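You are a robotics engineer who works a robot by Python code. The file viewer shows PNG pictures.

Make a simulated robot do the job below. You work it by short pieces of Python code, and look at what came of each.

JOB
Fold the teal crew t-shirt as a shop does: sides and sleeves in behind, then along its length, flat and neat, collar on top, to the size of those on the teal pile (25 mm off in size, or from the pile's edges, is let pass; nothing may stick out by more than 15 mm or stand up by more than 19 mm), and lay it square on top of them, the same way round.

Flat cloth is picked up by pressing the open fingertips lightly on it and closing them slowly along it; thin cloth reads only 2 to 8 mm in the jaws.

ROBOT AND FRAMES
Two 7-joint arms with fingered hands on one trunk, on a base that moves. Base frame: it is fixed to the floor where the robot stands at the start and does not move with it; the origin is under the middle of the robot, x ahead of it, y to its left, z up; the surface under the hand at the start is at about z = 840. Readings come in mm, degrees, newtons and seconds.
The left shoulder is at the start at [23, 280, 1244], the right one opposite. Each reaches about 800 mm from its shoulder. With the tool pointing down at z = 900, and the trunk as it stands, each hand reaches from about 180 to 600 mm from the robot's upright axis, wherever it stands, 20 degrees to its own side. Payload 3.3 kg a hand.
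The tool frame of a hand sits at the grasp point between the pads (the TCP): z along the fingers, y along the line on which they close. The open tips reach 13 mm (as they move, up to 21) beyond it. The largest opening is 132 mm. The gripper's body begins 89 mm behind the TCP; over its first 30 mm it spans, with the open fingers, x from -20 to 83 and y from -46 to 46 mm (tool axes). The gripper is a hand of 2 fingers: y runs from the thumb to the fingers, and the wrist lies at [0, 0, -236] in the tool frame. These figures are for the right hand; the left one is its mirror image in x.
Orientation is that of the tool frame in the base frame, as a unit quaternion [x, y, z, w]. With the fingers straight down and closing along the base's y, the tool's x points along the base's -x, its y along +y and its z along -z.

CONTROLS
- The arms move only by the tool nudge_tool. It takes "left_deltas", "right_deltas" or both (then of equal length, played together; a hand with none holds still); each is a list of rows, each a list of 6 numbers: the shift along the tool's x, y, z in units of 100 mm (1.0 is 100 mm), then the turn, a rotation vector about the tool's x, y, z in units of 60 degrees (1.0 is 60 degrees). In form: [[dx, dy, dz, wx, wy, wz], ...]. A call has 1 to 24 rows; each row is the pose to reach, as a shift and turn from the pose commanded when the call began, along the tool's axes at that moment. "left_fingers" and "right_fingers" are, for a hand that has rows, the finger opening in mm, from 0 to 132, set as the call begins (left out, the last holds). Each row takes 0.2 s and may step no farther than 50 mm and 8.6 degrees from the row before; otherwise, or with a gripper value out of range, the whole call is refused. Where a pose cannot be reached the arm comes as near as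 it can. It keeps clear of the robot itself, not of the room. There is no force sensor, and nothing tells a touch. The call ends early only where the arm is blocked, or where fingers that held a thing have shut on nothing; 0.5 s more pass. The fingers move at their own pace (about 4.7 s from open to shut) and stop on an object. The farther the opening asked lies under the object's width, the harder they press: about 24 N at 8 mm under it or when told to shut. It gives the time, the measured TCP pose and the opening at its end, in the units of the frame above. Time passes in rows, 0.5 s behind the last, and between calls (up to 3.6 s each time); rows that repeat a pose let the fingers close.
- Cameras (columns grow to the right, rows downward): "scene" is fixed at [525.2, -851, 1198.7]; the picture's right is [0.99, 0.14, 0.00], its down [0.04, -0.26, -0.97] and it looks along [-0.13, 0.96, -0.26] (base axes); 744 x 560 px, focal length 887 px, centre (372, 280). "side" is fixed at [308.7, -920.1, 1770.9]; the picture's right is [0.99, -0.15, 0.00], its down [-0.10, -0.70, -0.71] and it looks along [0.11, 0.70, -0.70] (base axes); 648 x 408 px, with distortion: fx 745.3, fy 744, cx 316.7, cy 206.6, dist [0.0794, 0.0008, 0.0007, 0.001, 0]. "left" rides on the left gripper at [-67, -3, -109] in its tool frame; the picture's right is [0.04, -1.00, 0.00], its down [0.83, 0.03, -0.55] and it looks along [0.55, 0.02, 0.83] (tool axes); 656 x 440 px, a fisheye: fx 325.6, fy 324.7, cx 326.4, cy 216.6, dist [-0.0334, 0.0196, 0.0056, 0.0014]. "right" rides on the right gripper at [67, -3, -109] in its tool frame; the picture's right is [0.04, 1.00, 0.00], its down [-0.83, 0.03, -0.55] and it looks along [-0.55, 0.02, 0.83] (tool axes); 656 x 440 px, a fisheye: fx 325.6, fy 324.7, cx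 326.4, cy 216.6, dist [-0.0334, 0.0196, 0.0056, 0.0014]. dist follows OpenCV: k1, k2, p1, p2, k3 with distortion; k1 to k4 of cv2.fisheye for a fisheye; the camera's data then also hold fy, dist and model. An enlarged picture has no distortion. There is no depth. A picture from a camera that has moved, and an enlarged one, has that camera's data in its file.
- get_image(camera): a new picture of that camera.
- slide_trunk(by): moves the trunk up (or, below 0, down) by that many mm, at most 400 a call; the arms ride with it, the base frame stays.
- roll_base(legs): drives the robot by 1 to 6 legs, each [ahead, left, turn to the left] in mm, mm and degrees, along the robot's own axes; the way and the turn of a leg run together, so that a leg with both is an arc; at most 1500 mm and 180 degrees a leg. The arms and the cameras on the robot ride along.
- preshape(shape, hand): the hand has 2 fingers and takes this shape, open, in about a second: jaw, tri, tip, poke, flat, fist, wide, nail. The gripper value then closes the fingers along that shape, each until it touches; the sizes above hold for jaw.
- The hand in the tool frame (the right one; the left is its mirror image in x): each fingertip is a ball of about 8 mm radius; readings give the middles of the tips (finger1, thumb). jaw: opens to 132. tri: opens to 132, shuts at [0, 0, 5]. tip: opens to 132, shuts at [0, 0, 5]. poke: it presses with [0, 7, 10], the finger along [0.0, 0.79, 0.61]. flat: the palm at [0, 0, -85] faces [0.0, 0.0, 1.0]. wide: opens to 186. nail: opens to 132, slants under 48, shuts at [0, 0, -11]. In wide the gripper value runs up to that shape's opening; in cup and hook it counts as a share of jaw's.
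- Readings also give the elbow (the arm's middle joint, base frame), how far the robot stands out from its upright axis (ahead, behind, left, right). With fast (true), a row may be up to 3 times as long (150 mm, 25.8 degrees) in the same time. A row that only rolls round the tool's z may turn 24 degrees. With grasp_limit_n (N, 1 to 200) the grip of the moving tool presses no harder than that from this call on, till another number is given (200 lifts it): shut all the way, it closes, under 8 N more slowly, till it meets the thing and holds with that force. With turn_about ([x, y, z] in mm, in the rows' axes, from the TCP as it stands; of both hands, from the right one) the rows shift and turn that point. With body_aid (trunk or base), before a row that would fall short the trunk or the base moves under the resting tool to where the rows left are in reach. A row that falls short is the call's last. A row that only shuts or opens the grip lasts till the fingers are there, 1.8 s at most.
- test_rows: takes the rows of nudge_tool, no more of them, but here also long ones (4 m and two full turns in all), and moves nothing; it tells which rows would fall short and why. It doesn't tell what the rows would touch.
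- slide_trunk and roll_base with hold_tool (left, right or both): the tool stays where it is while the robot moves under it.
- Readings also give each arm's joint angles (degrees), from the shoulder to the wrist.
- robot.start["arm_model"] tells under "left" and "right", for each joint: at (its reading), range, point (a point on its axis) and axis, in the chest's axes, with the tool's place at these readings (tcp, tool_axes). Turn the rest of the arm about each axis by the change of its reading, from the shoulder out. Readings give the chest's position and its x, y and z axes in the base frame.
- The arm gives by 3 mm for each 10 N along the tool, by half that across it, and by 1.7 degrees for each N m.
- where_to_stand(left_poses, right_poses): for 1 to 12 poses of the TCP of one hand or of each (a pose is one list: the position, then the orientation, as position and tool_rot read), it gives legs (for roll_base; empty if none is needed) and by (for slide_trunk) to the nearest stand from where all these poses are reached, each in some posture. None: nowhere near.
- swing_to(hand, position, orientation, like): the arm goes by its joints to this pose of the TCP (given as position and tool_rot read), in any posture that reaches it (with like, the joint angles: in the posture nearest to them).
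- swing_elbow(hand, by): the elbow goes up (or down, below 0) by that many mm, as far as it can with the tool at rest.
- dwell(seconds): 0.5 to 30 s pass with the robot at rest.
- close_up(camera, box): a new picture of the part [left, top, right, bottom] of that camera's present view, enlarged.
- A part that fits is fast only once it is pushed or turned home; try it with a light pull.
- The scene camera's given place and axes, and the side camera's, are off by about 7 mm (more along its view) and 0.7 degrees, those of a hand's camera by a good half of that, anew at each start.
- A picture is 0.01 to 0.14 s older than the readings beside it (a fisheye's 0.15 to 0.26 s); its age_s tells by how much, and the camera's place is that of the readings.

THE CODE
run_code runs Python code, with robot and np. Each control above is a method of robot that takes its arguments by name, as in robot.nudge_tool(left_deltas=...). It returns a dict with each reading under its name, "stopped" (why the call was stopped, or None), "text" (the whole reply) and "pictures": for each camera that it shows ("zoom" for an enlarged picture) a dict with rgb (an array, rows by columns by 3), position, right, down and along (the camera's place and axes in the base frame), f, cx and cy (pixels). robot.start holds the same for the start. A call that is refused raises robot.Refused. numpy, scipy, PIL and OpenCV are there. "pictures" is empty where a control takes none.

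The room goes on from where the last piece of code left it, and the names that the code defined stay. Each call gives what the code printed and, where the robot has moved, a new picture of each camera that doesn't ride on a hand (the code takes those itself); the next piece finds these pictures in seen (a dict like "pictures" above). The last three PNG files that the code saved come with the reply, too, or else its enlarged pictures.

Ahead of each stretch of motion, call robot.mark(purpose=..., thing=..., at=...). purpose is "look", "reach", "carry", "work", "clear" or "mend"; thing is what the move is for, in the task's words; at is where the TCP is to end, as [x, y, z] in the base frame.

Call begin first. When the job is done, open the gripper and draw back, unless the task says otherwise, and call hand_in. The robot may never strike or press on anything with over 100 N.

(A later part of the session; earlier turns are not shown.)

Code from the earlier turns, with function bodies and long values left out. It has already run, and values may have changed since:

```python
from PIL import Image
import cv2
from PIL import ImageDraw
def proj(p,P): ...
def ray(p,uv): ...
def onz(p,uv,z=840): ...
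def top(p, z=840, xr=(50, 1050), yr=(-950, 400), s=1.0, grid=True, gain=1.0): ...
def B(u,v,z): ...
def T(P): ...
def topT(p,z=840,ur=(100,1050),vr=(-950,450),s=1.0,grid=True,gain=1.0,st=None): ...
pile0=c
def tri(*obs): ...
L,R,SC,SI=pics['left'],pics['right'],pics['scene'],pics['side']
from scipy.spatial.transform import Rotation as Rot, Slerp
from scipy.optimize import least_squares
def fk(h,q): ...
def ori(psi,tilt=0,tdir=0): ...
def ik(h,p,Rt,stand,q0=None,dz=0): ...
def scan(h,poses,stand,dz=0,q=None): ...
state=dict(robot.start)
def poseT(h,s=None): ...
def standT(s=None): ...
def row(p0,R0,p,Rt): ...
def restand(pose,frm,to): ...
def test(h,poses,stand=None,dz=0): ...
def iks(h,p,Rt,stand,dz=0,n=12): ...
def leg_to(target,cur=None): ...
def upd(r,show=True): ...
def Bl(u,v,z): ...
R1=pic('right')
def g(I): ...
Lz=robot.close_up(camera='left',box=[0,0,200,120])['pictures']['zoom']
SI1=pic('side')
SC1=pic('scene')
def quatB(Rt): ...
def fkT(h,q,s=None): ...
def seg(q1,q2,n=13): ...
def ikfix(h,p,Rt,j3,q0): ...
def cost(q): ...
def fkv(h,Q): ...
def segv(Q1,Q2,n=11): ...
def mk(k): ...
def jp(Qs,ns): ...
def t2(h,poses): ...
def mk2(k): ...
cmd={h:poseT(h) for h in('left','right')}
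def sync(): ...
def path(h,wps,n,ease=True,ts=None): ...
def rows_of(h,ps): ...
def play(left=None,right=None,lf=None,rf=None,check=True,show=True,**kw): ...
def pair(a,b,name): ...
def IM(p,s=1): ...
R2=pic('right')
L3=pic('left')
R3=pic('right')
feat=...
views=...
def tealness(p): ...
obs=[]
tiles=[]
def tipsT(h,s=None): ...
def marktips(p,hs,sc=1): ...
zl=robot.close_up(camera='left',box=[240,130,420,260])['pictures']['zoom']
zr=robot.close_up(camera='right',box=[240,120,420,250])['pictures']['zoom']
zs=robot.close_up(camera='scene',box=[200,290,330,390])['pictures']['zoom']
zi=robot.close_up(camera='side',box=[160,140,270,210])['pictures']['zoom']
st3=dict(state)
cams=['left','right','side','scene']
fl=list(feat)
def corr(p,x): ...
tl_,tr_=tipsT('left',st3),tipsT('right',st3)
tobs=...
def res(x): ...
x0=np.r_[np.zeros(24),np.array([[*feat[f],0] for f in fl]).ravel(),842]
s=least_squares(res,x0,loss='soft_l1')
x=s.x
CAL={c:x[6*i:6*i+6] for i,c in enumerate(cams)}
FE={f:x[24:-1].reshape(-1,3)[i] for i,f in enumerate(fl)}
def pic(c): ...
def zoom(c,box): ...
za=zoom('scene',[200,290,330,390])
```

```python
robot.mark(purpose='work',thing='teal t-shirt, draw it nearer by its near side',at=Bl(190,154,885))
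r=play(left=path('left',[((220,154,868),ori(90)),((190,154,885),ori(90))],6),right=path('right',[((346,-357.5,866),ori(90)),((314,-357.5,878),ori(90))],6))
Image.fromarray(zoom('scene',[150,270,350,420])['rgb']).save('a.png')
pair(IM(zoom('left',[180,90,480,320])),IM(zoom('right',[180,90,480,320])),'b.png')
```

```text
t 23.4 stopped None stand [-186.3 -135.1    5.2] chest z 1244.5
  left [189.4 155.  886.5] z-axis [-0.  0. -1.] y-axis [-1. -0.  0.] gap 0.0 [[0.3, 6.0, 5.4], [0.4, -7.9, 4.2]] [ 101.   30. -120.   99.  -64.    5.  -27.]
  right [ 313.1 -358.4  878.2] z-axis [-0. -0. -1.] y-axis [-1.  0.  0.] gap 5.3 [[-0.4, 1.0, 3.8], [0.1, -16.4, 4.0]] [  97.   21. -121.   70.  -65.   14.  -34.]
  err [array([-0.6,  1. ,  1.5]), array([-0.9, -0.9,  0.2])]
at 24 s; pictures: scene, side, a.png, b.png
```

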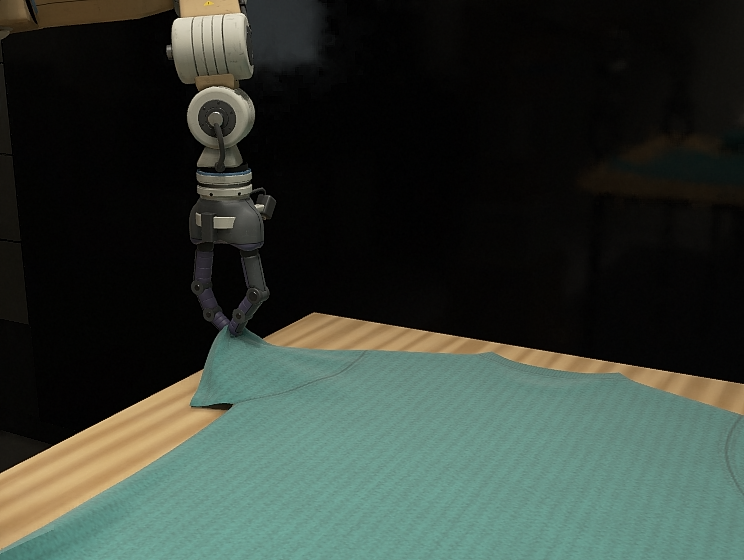

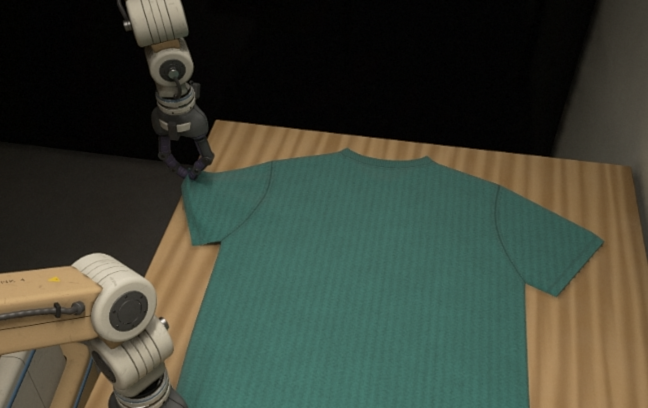

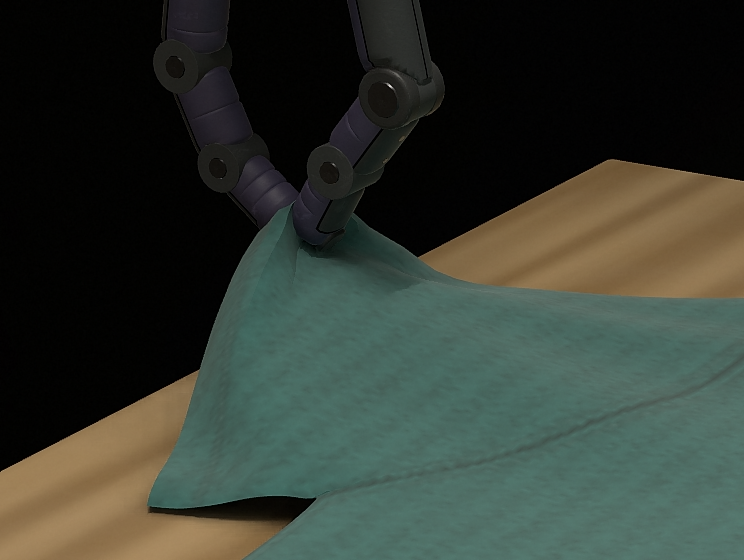

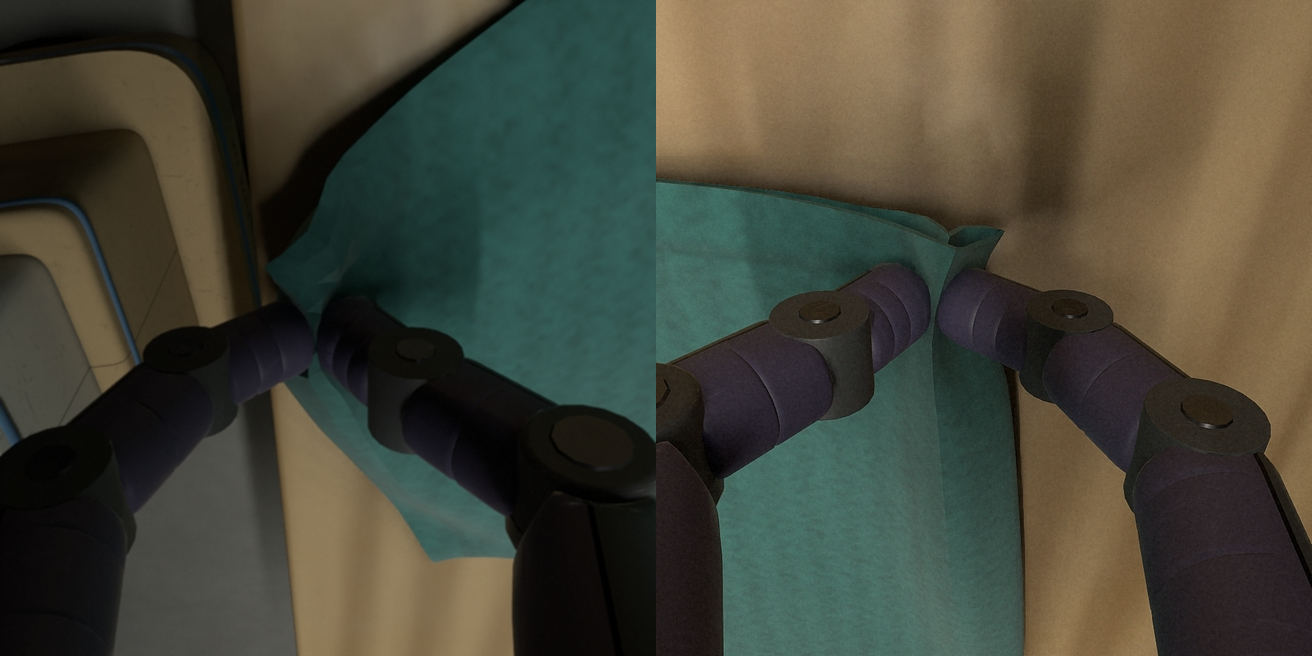

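```python
def corner(p,guess,z=842.5,w=7):
    tl=cv2.GaussianBlur(tealness(p),(0,0),0.8); uv,_=proj(p,B(guess[0],guess[1],z))
    c=cv2.cornerSubPix(tl,np.array(uv,'f4').reshape(1,1,2),(w,w),(-1,-1),(3,50,0.01))
    c=cv2.cornerSubPix(tl,c,(5,5),(-1,-1),(3,50,0.01)).ravel()
    return T(onz(p,c,z))[:2]
S=pic('side')
dd=[corner(S,FE[f][:2]+[-40,0])-FE[f][:2] for f in('ncol','fcol','farm','flow','ftip')]; print(np.round(dd,1))
d0=-np.median(np.array(dd)[:,0]); rest=228-d0; print(d0,rest)
robot.mark(purpose='work',thing='teal t-shirt, draw it nearer by its near side',at=Bl(190-rest,154,890))
r=play(left=path('left',[((190-rest,154,890),ori(90,14,180))],12),right=path('right',[((314-rest,-357.5,878),ori(90))],12))
S=pic('side'); R4=pic('right'); L4=pic('left')
dd=[corner(S,FE[f][:2]+[-228,0])-FE[f][:2] for f in('ncol','fcol','farm','flow','ftip')]; print(np.round(dd,1))
pair(IM(L4),IM(R4),'a.png')
pair(topT(S,z=842.5,ur=(0,800),vr=(-300,400)),topT(R4,z=842.5,ur=(0,800),vr=(-500,200)),'b.png')
```

```text
[[-48.9  -4.7]
 [-47.6  -0.4]
 [-44.2   2.1]
 [-42.7   2. ]
 [-45.3   4.9]]
45.32744882212501 182.672551177875
t 26.7 stopped None stand [-186.3 -135.1    5.2] chest z 1243.5
  left [  6.4 155.2 890.7] z-axis [-0.24 -0.   -0.97] y-axis [-0.97 -0.    0.24] gap 0.0 [[0.3, 6.0, 5.4], [0.4, -7.9, 4.2]] [ 102.   40. -121.  133.  -68.    4.   -6.]
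  right [ 129.9 -359.   878.7] z-axis [-0. -0. -1.] y-axis [-1.  0.  0.] gap 5.3 [[-0.4, 1.0, 3.8], [0.1, -16.4, 4.0]] [  98.   37. -117.  127.  -68.   -8.    2.]
  err [array([-0.9,  1.2,  0.7]), array([-1.4, -1.5,  0.7])]
[[-239.    -3.3]
 [-237.6    3. ]
 [-231.6    5.8]
 [-231.2    5.9]
 [-234.1    9.8]]
at 27 s; pictures: scene, side, a.png, b.png
```

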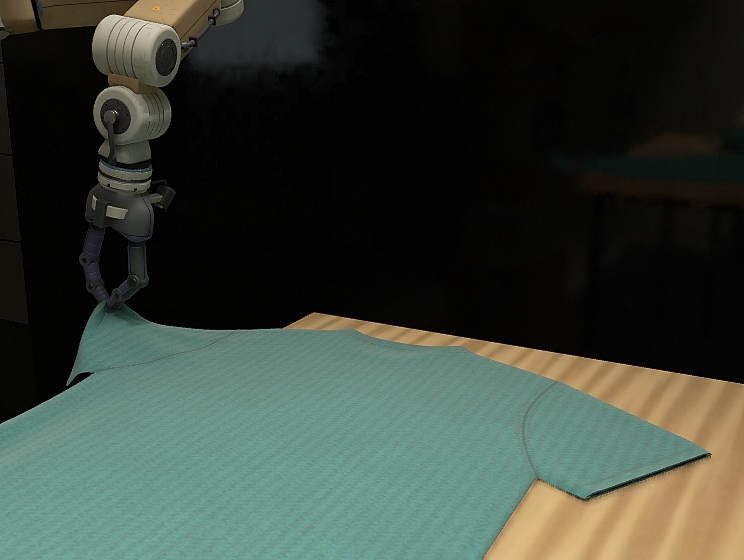

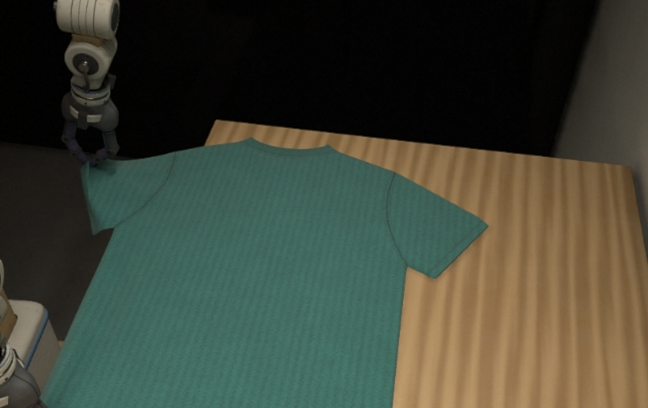

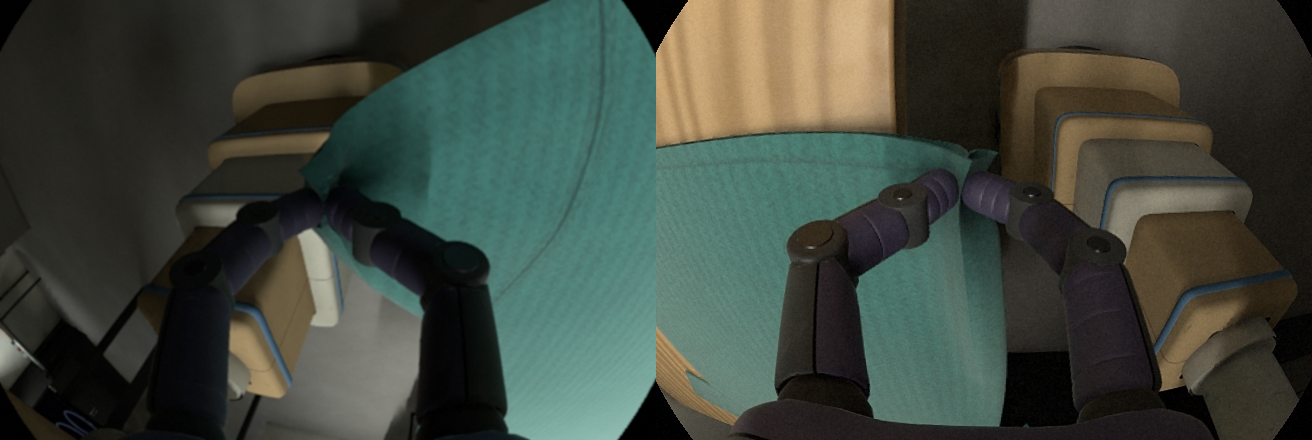

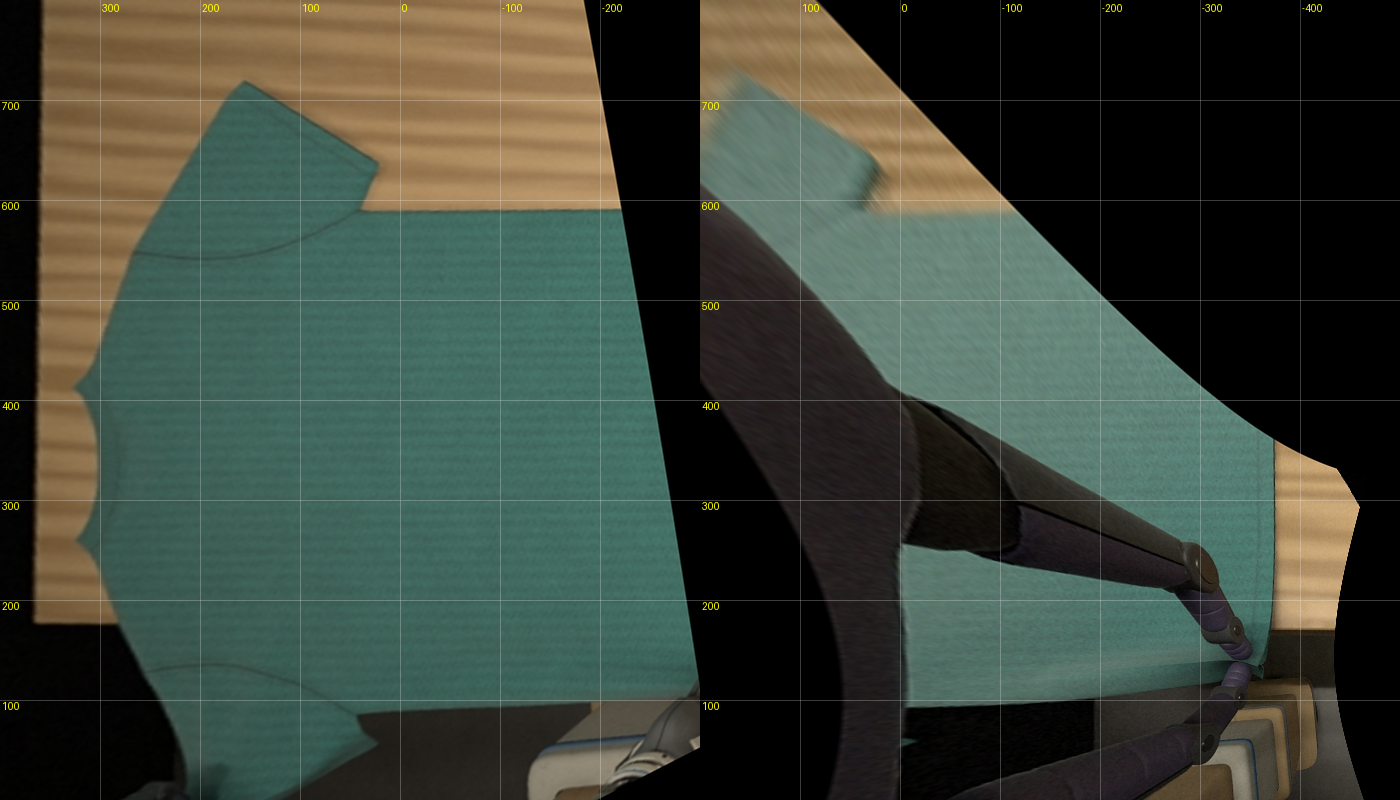

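```python
robot.mark(purpose='work',thing='teal t-shirt, fold the near side and sleeve in',at=Bl(316,155,975))
ts=np.linspace(0,1,6)
pl=path('left',[((58,154,958),ori(90,14,180)),((128,154,1006),ori(90,10,180)),((203,154,1022),ori(90,5,180)),((268,154,1007),ori(90,2,180)),((316,154,975),ori(90,0,180))],16,ts=ts)
pr=path('right',[((150,-357.5,898),ori(90,2,180)),((175,-357.5,912),ori(90,5,180)),((200,-357.5,917),ori(90,9,180)),((225,-357.5,912),ori(90,14,180)),((244,-357.5,899),ori(90,18,180))],16,ts=ts)
r=play(left=pl,right=pr)
pair(IM(pic('left')),IM(pic('right')),'a.png')
```

```text
t 31.5 stopped None stand [-186.3 -135.1    5.2] chest z 1243.0
  left [316.3 154.8 976.5] z-axis [ 0.01  0.01 -1.  ] y-axis [-1.   -0.   -0.01] gap 0.0 [[0.3, 6.0, 5.4], [0.4, -7.9, 4.2]] [ 109.    7. -135.   53.  -65.   39.  -48.]
  right [ 243.4 -358.   898.7] z-axis [-0.31 -0.01 -0.95] y-axis [-0.95 -0.    0.31] gap 5.3 [[-0.4, 1.0, 3.8], [0.3, -14.2, 4.0]] [ 100.   16. -128.   68.  -71.   36.  -36.]
  err [array([0.3, 0.8, 1.5]), array([-0.6, -0.5, -0.3])]
at 32 s; pictures: scene, side, a.png
```

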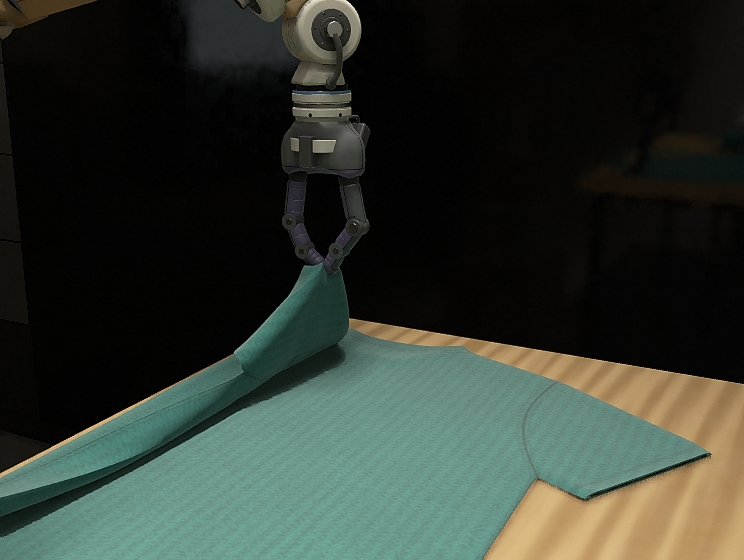

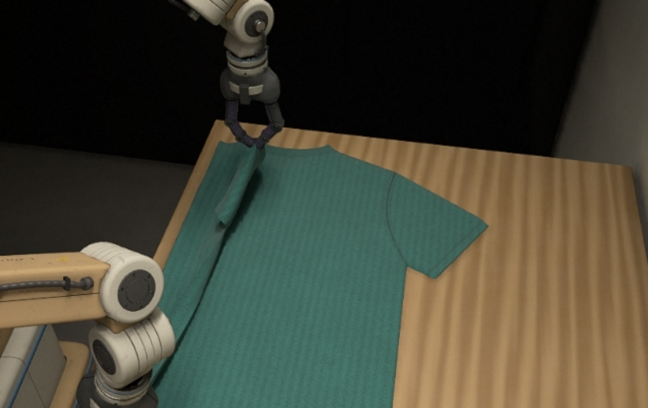

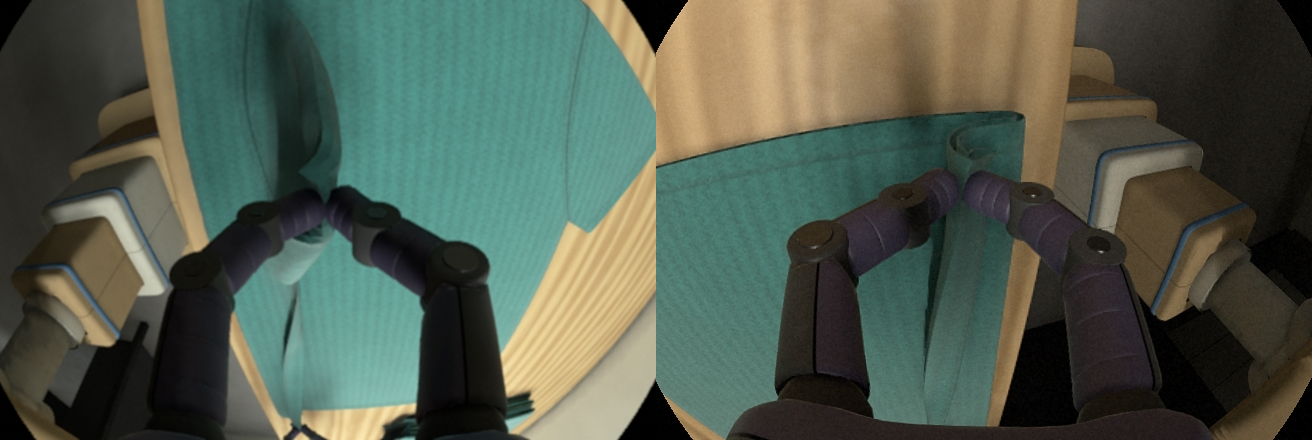

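```python
Bst=(50,-195,-3)
robot.mark(purpose='work',thing='teal t-shirt, fold the near side and sleeve in',at=Bl(316,155,975))
r=upd(robot.roll_base(legs=[leg_to(Bst)],hold_tool='both')); print(r['text'])
S=pic('side'); R5=pic('right'); L5=pic('left')
pair(IM(L5),IM(R5),'a.png')
pair(topT(L5,z=845,ur=(100,750),vr=(-300,400)),topT(R5,z=845,ur=(100,750),vr=(-500,200)),'b.png')
```

```text
t 37.0 stopped None stand [  47.7 -194.    -2.9] chest z 1243.6
  left [309.7 157.1 976.1] z-axis [-0.  0. -1.] y-axis [-1.  0.  0.] gap 0.0 [[0.3, 6.0, 5.4], [-0.5, -8.1, 3.5]] [ 129.   66. -125.  144.  -79.    9.  -13.]
  right [ 238.5 -356.1  898.8] z-axis [-0.31 -0.   -0.95] y-axis [-0.95  0.    0.31] gap 5.3 [[-0.4, 1.0, 3.8], [0.3, -14.2, 4.0]] [  96.   16. -110.  125.  -68.   11.   14.]
clock: 37.0
left_position: [343.6, 50.1, 976.1]
left_tool_rot: [-0.583, 0.813, 0.001, 0.0]
left_finger_gap: 0.0
left_shape: jaw
left_fingertips: [[0.3, 6.0, 5.4], [-0.5, -8.1, 3.5]]
left_joint angles: [129.0, 66.0, -124.7, 144.1, -78.8, 9.2, -12.9]
left_elbow: [314.0, 247.0, 1318.0]
right_position: [112.4, -413.6, 898.8]
right_tool_rot: [-0.575, 0.802, 0.128, -0.095]
right_finger_gap: 5.3
right_shape: jaw
right_fingertips: [[-0.4, 1.0, 3.8], [0.3, -14.2, 4.0]]
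right_joint angles: [95.9, 16.5, -110.2, 125.0, -67.6, 11.0, 14.0]
right_elbow: [150.0, -627.0, 1260.0]
trunk travel left (down, up): [-525.0, 236.0]
robot x, y, heading: [-16.7, -199.1, -21.5]
stands out: [370.0, 310.0, 600.0, 400.0]
chest position: [-8.1, -201.2, 1243.6]
chest axes: [[0.9307, -0.3653, -0.0175], [0.3653, 0.9309, -0.0013], [0.0167, -0.0052, 0.9998]]
at 38 s; pictures: scene, side, a.png, b.png
```

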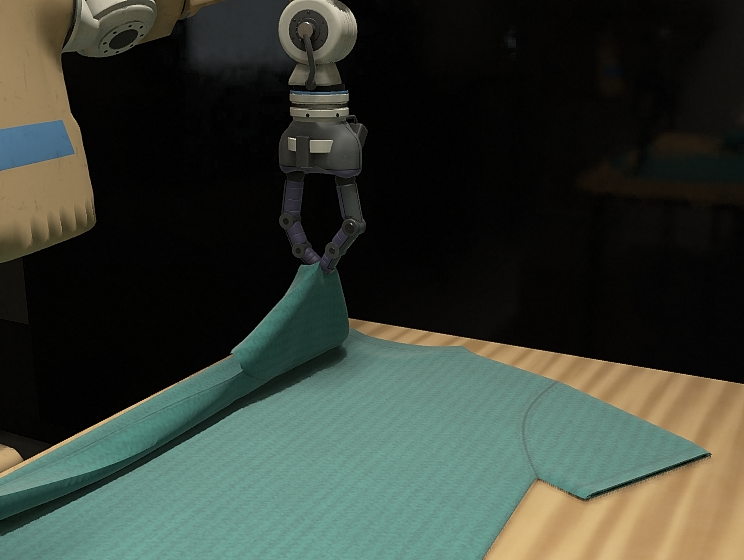

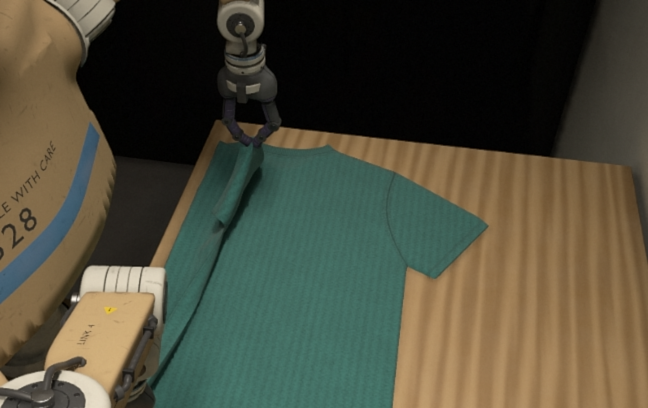

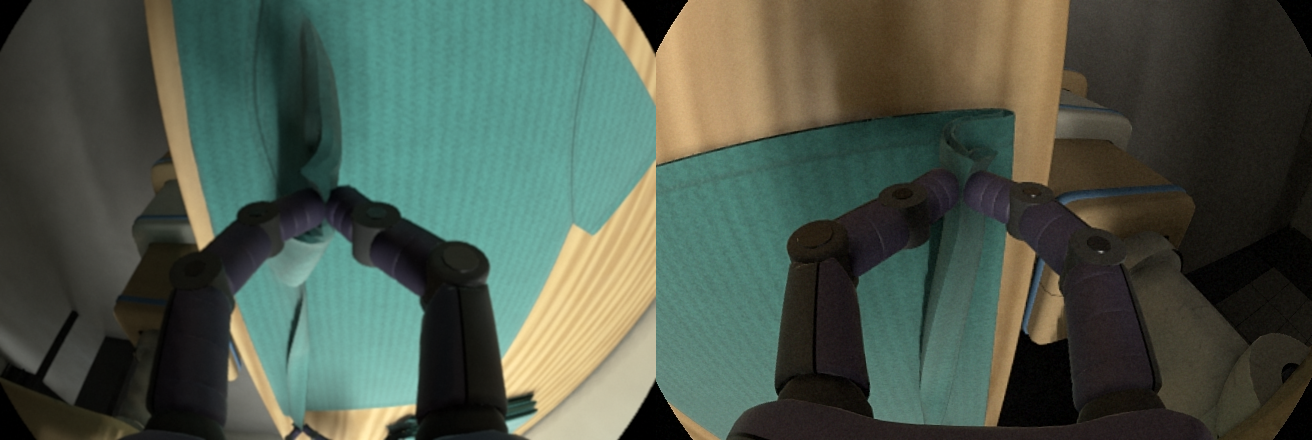

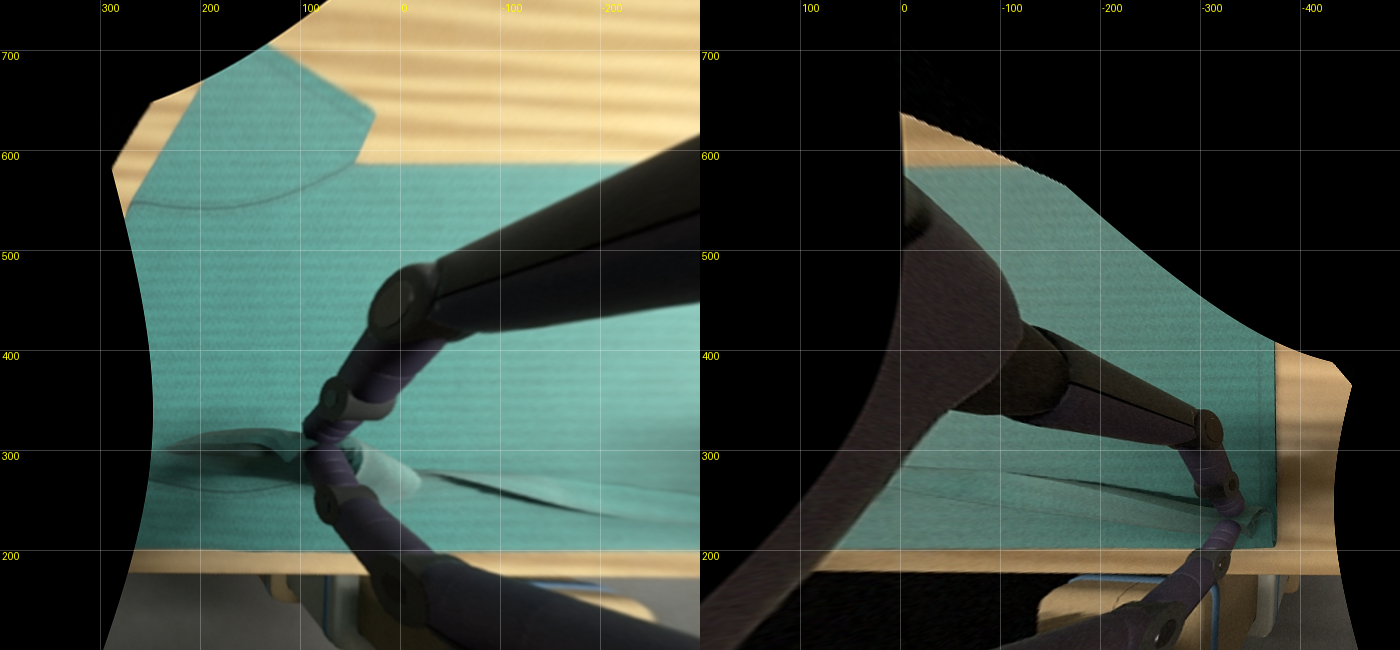

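```python
sync()
robot.mark(purpose='work',thing='teal t-shirt, fold the near side and sleeve in',at=Bl(406,155,866))
ts=np.linspace(0,1,3)
pl=path('left',[((370,155,922),ori(90,12,180)),((406,154,867),ori(90,25,180))],10,ts=ts)
pr=path('right',[((262,-357,884),ori(90,24,180)),((279,-357.5,866),ori(90,30,180))],10,ts=ts)
r=play(left=pl,right=pr)
S=pic('side'); R5=pic('right'); L5=pic('left')
pair(IM(L5),IM(R5),'a.png')
pair(topT(L5,z=845,ur=(150,550),vr=(-100,330),s=1.6),topT(R5,z=845,ur=(150,550),vr=(-430,0),s=1.6),'b.png')
topT(S,z=845,ur=(150,750),vr=(-300,380),s=1.5).save('c.png')
```

```text
t 41.4 stopped None stand [  47.6 -194.    -2.9] chest z 1243.6
  left [406.7 153.8 867.7] z-axis [-0.42  0.   -0.91] y-axis [-0.91  0.    0.42] gap 0.0 [[0.2, 4.5, 4.2], [-0.1, -8.1, 4.7]] [  98.   31. -133.   74.  -72.   33.  -49.]
  right [ 280.3 -358.6  866. ] z-axis [-0.5  -0.   -0.87] y-axis [-0.87  0.    0.5 ] gap 5.3 [[-0.4, 1.0, 3.8], [0.3, -14.2, 4.0]] [  91.   12. -117.   97.  -68.   27.  -10.]
  err [array([ 0.7, -0.2,  0.7]), array([ 1.3, -1.1,  0. ])]
at 41 s; pictures: scene, side, a.png, b.png, c.png
```

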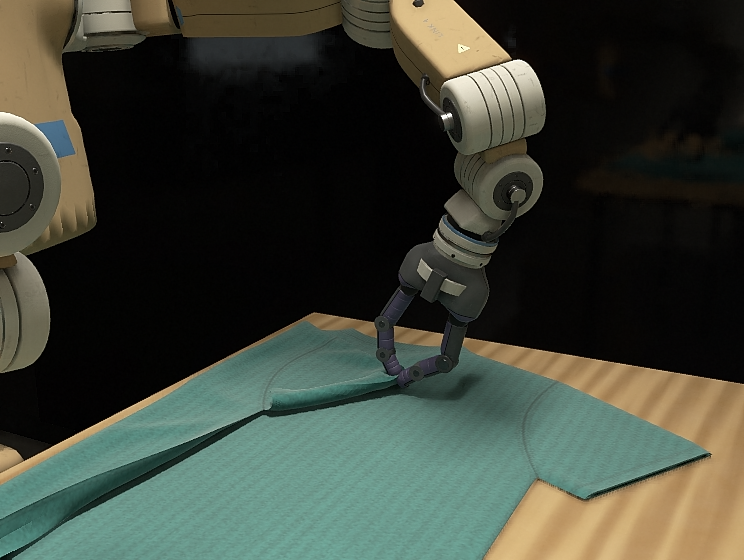

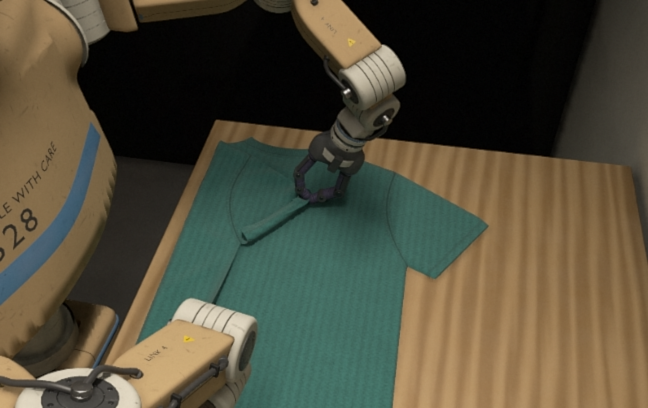

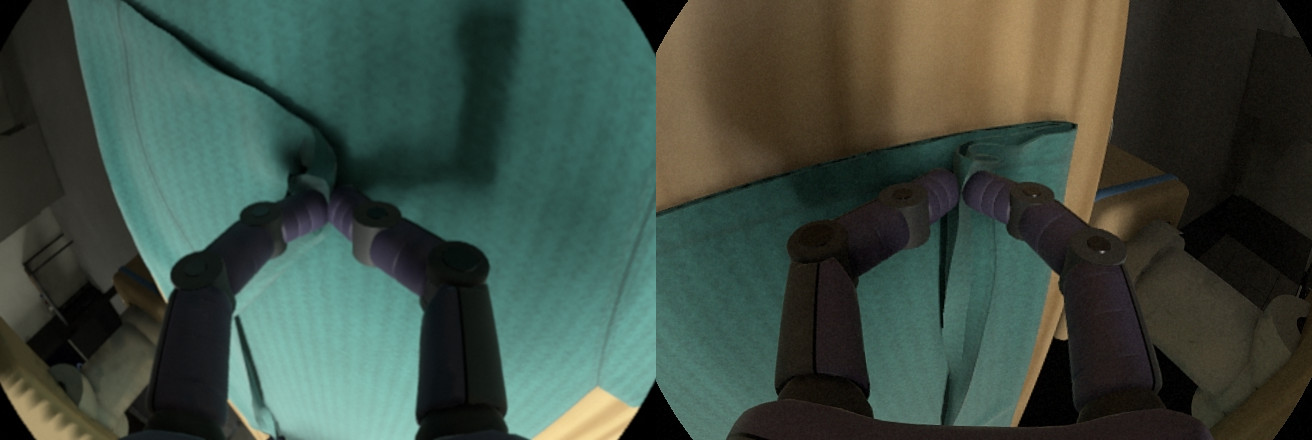

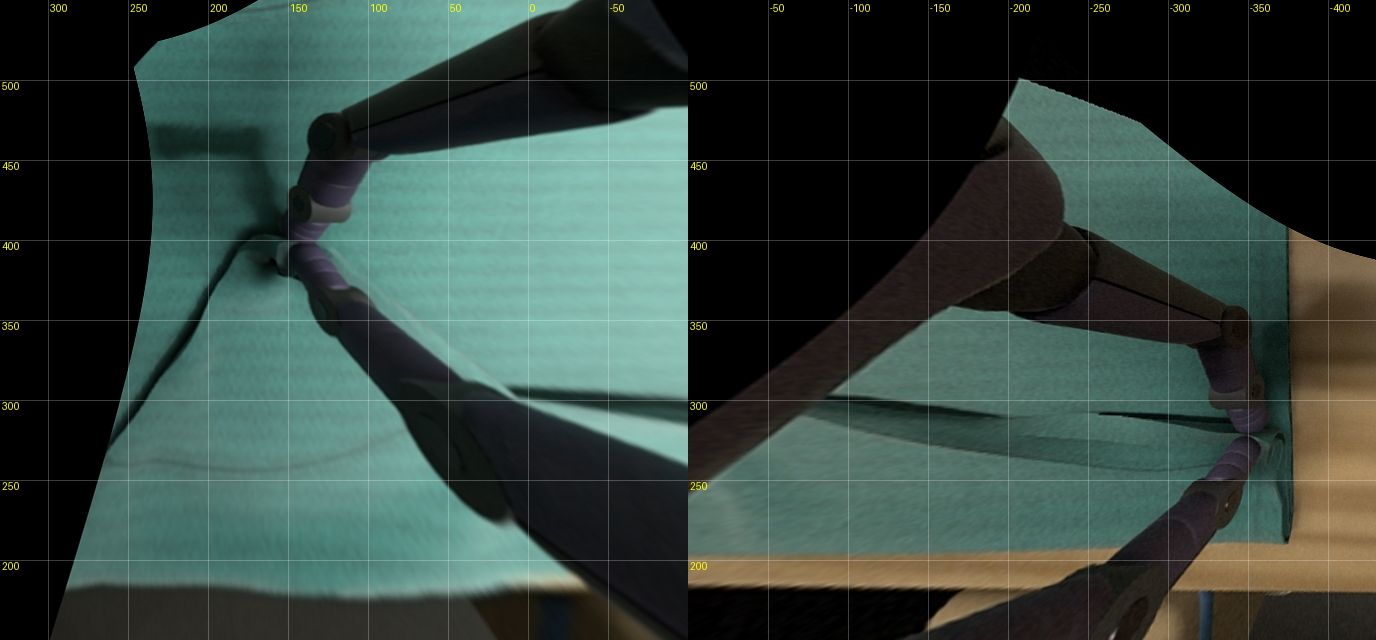

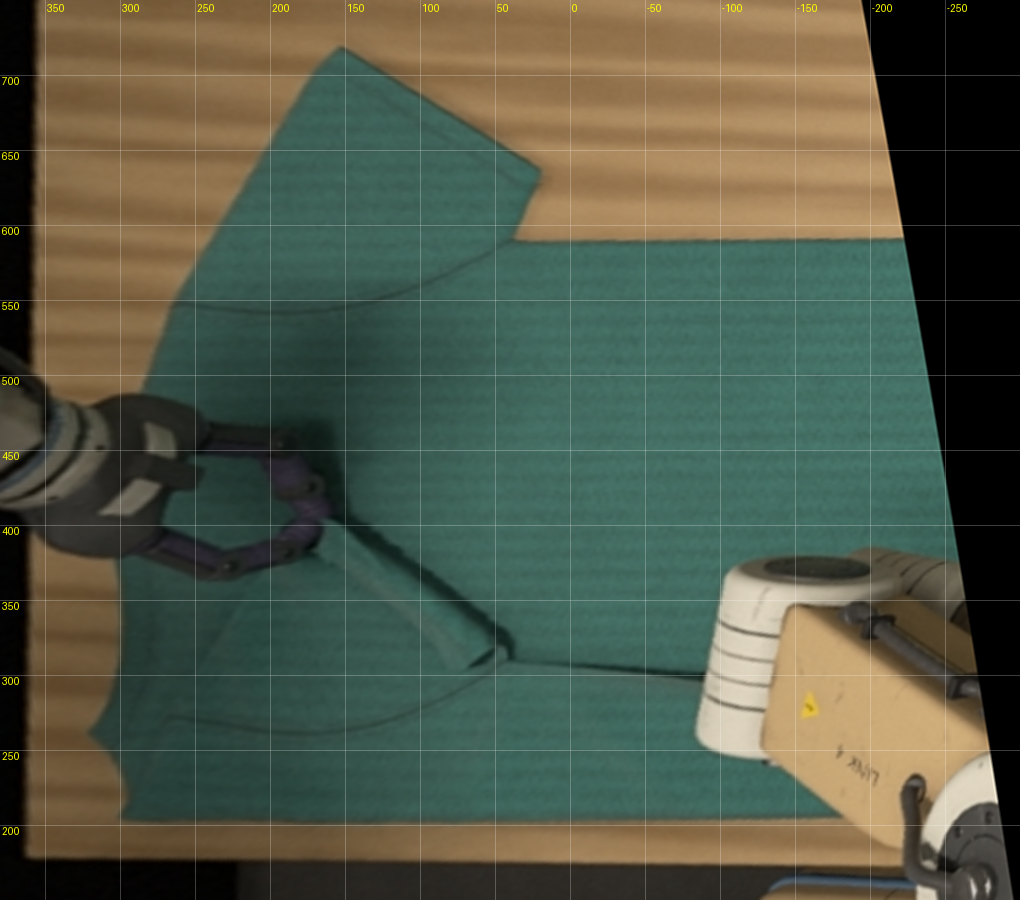

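```python
robot.mark(purpose='clear',thing='teal t-shirt, near sleeve and side',at=Bl(470,140,960))
ts=np.array([0,0.3,0.6,1])
pl=path('left',[((412,152,868),ori(90,22,180)),((440,146,885),ori(90,12,180)),((480,140,960),ori(80,0,180))],12,ts=ts,ease=False)
pr=path('right',[((285,-357.5,868),ori(90,26,180)),((312,-357.5,882),ori(90,15,180)),((380,-360,970),ori(90,0,180))],12,ts=ts,ease=False)
r=play(left=pl,right=pr,lf=34,rf=34)
S=pic('side'); R6=pic('right'); L6=pic('left')
pair(IM(L6),IM(R6),'a.png')
pair(topT(L6,z=843,ur=(150,750),vr=(-100,330),s=1.5),topT(R6,z=843,ur=(150,750),vr=(-430,0),s=1.5),'b.png')
IM(zoom('scene',[0,300,450,560])).save('c.png')
```

```text
t 44.3 stopped None stand [  47.6 -194.    -2.9] chest z 1243.7
  left [480.2 139.2 961. ] z-axis [ 0.  0. -1.] y-axis [-0.98  0.18  0.  ] gap 35.6 [[-0.1, 25.6, 5.1], [-0.3, -25.8, 4.9]] [ 116.   42. -127.   96.  -69.   16.  -46.]
  right [ 381.8 -361.1  970.3] z-axis [ 0.  0. -1.] y-axis [-1.  0. -0.] gap 34.0 [[0.0, 24.8, 5.1], [0.2, -26.5, 5.3]] [ 113.   17. -111.  114.  -68.   13.    3.]
  err [array([ 0.2, -0.8,  1. ]), array([ 1.8, -1.1,  0.3])]
at 44 s; pictures: scene, side, a.png, b.png, c.png
```

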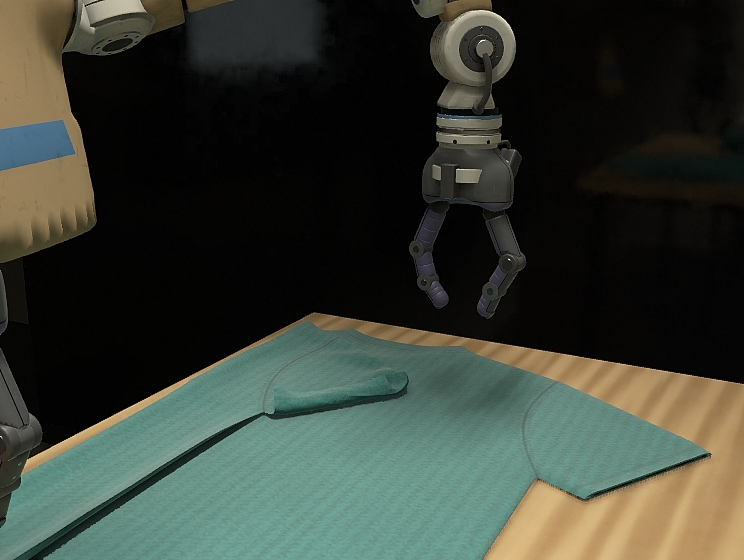

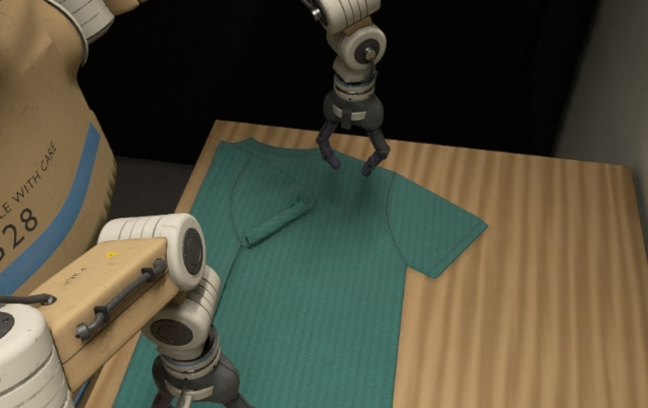

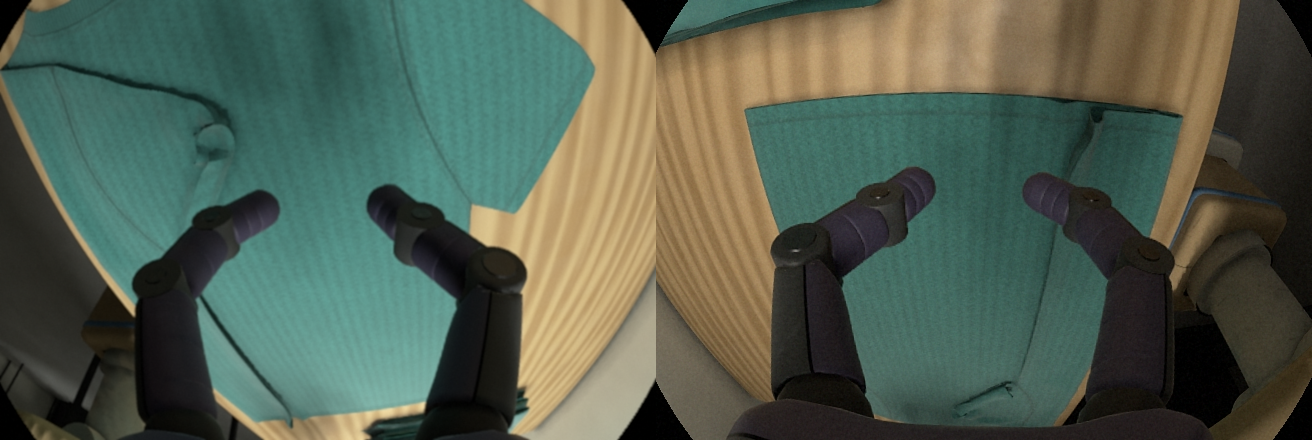

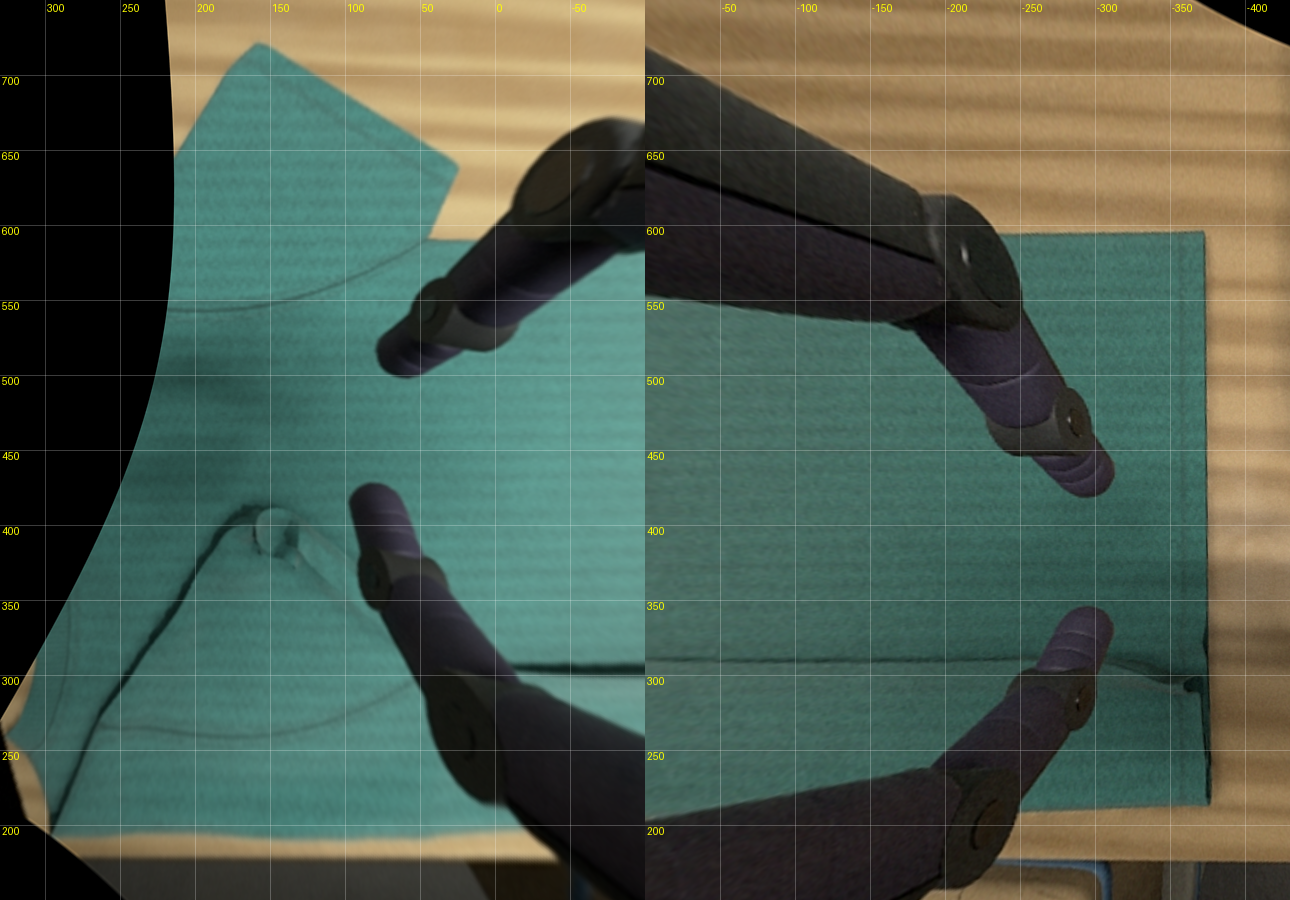

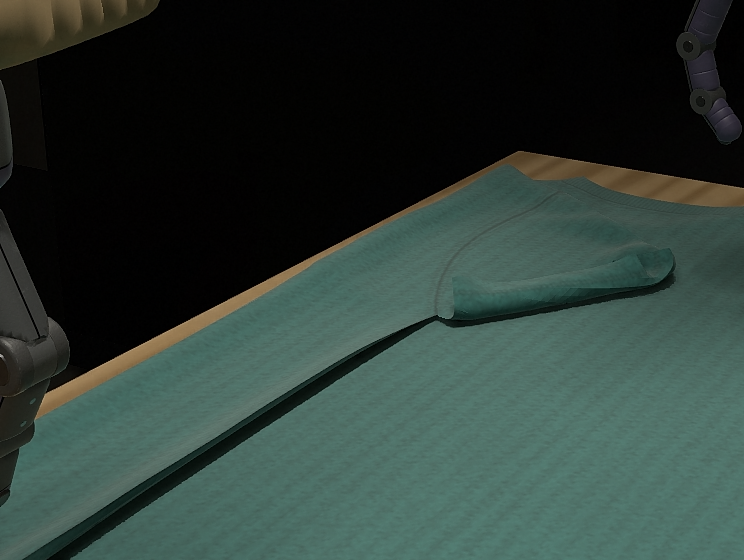

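```python
z1=zoom('scene',[250,345,430,430]); z2=zoom('side',[220,170,340,265]); z3=zoom('left',[150,90,290,230]); z4=zoom('right',[270,350,390,440]); z5=zoom('right',[380,80,500,200])
pair(IM(z1),IM(z2),'a.png'); pair(IM(z3),IM(z4),'b.png'); IM(z5).save('c.png')
```

```text
at 44 s; pictures: a.png, b.png, c.png
```

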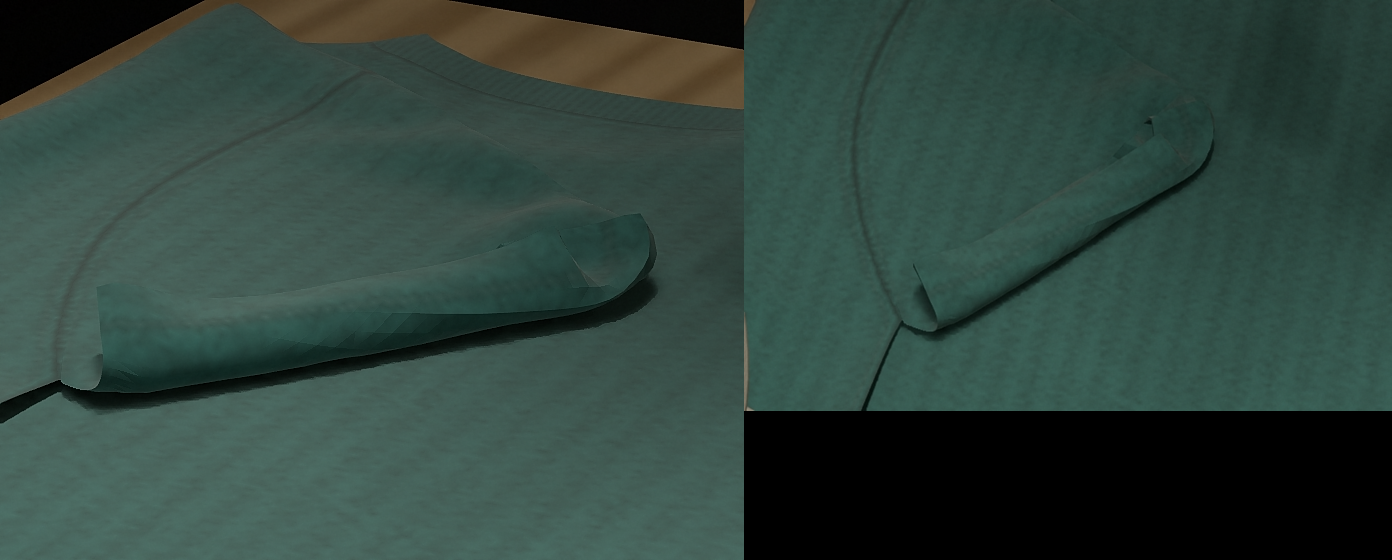

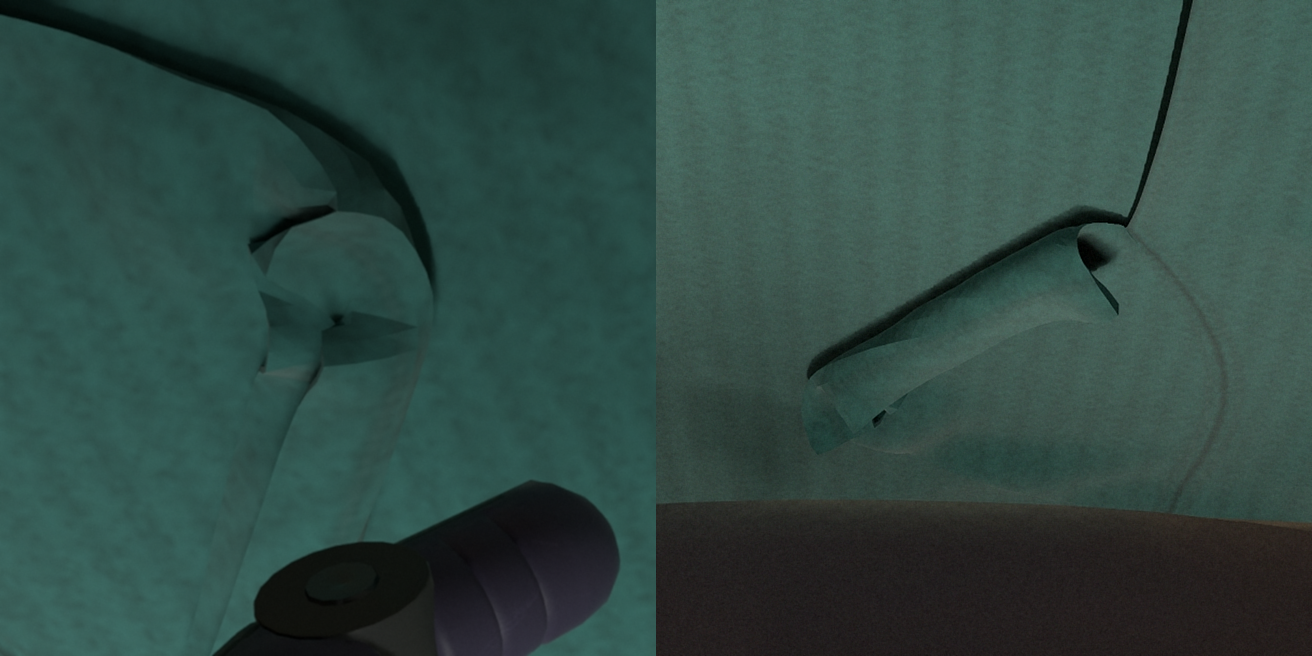

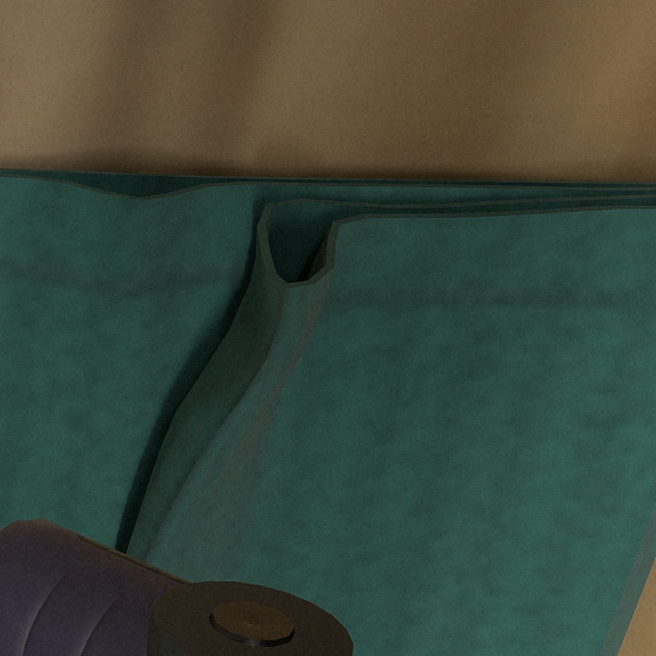

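```python
def triT(*o):
    X,e=tri(*o); return T(X).round(1),e
print('low corner',triT((z1,(98,287)),(z2,(170,264)),(z4,(463,315))))
print('armpit',triT((z1,(61,380)),(z2,(158,321)),(z4,(472,224))))
print('tip top',triT((z1,(641,214)),(z4,(163,455))))
print('tip',triT((z2,(408,117)),(z3,(250,245))))
print('shoulder seam',triT((z1,(366,73)),(L6,(52,66))))
print('fold top',triT((z1,(235,3)),(L6,(3,68))))
z6=zoom('left',[260,390,320,440]); z7=zoom('side',[100,360,240,408]); pair(IM(z6),IM(z7),'a.png')
print(T(onz(z5,(290,285),865)),T(onz(z5,(268,203),850)),T(onz(z5,(335,222),848)))
pair(topT(z2,z=852,ur=(230,450),vr=(0,230),s=3),topT(z4,z=852,ur=(230,450),vr=(0,230),s=3),'b.png')
```

```text
low corner (array([317.1,  50.2, 867.6]), [0.5, 0.7, 0.6])
armpit (array([313.6,  38.3, 847. ]), [0.2, 0.7, 0.6])
tip top (array([410.6, 160.2, 865.6]), [0.7, 0.7])
tip (array([388.3, 159.7, 854.6]), [0.9, 0.9])
shoulder seam (array([274.6, 263. , 850.5]), [0.5, 0.5])
fold top (array([213. , 291.4, 854.6]), [1.2, 1.2])
[ 301.40952248 -363.94984916  865.        ] [ 302.49058186 -372.61635633  850.        ] [ 290.16135786 -369.67141043  848.        ]
at 44 s; pictures: a.png, b.png
```

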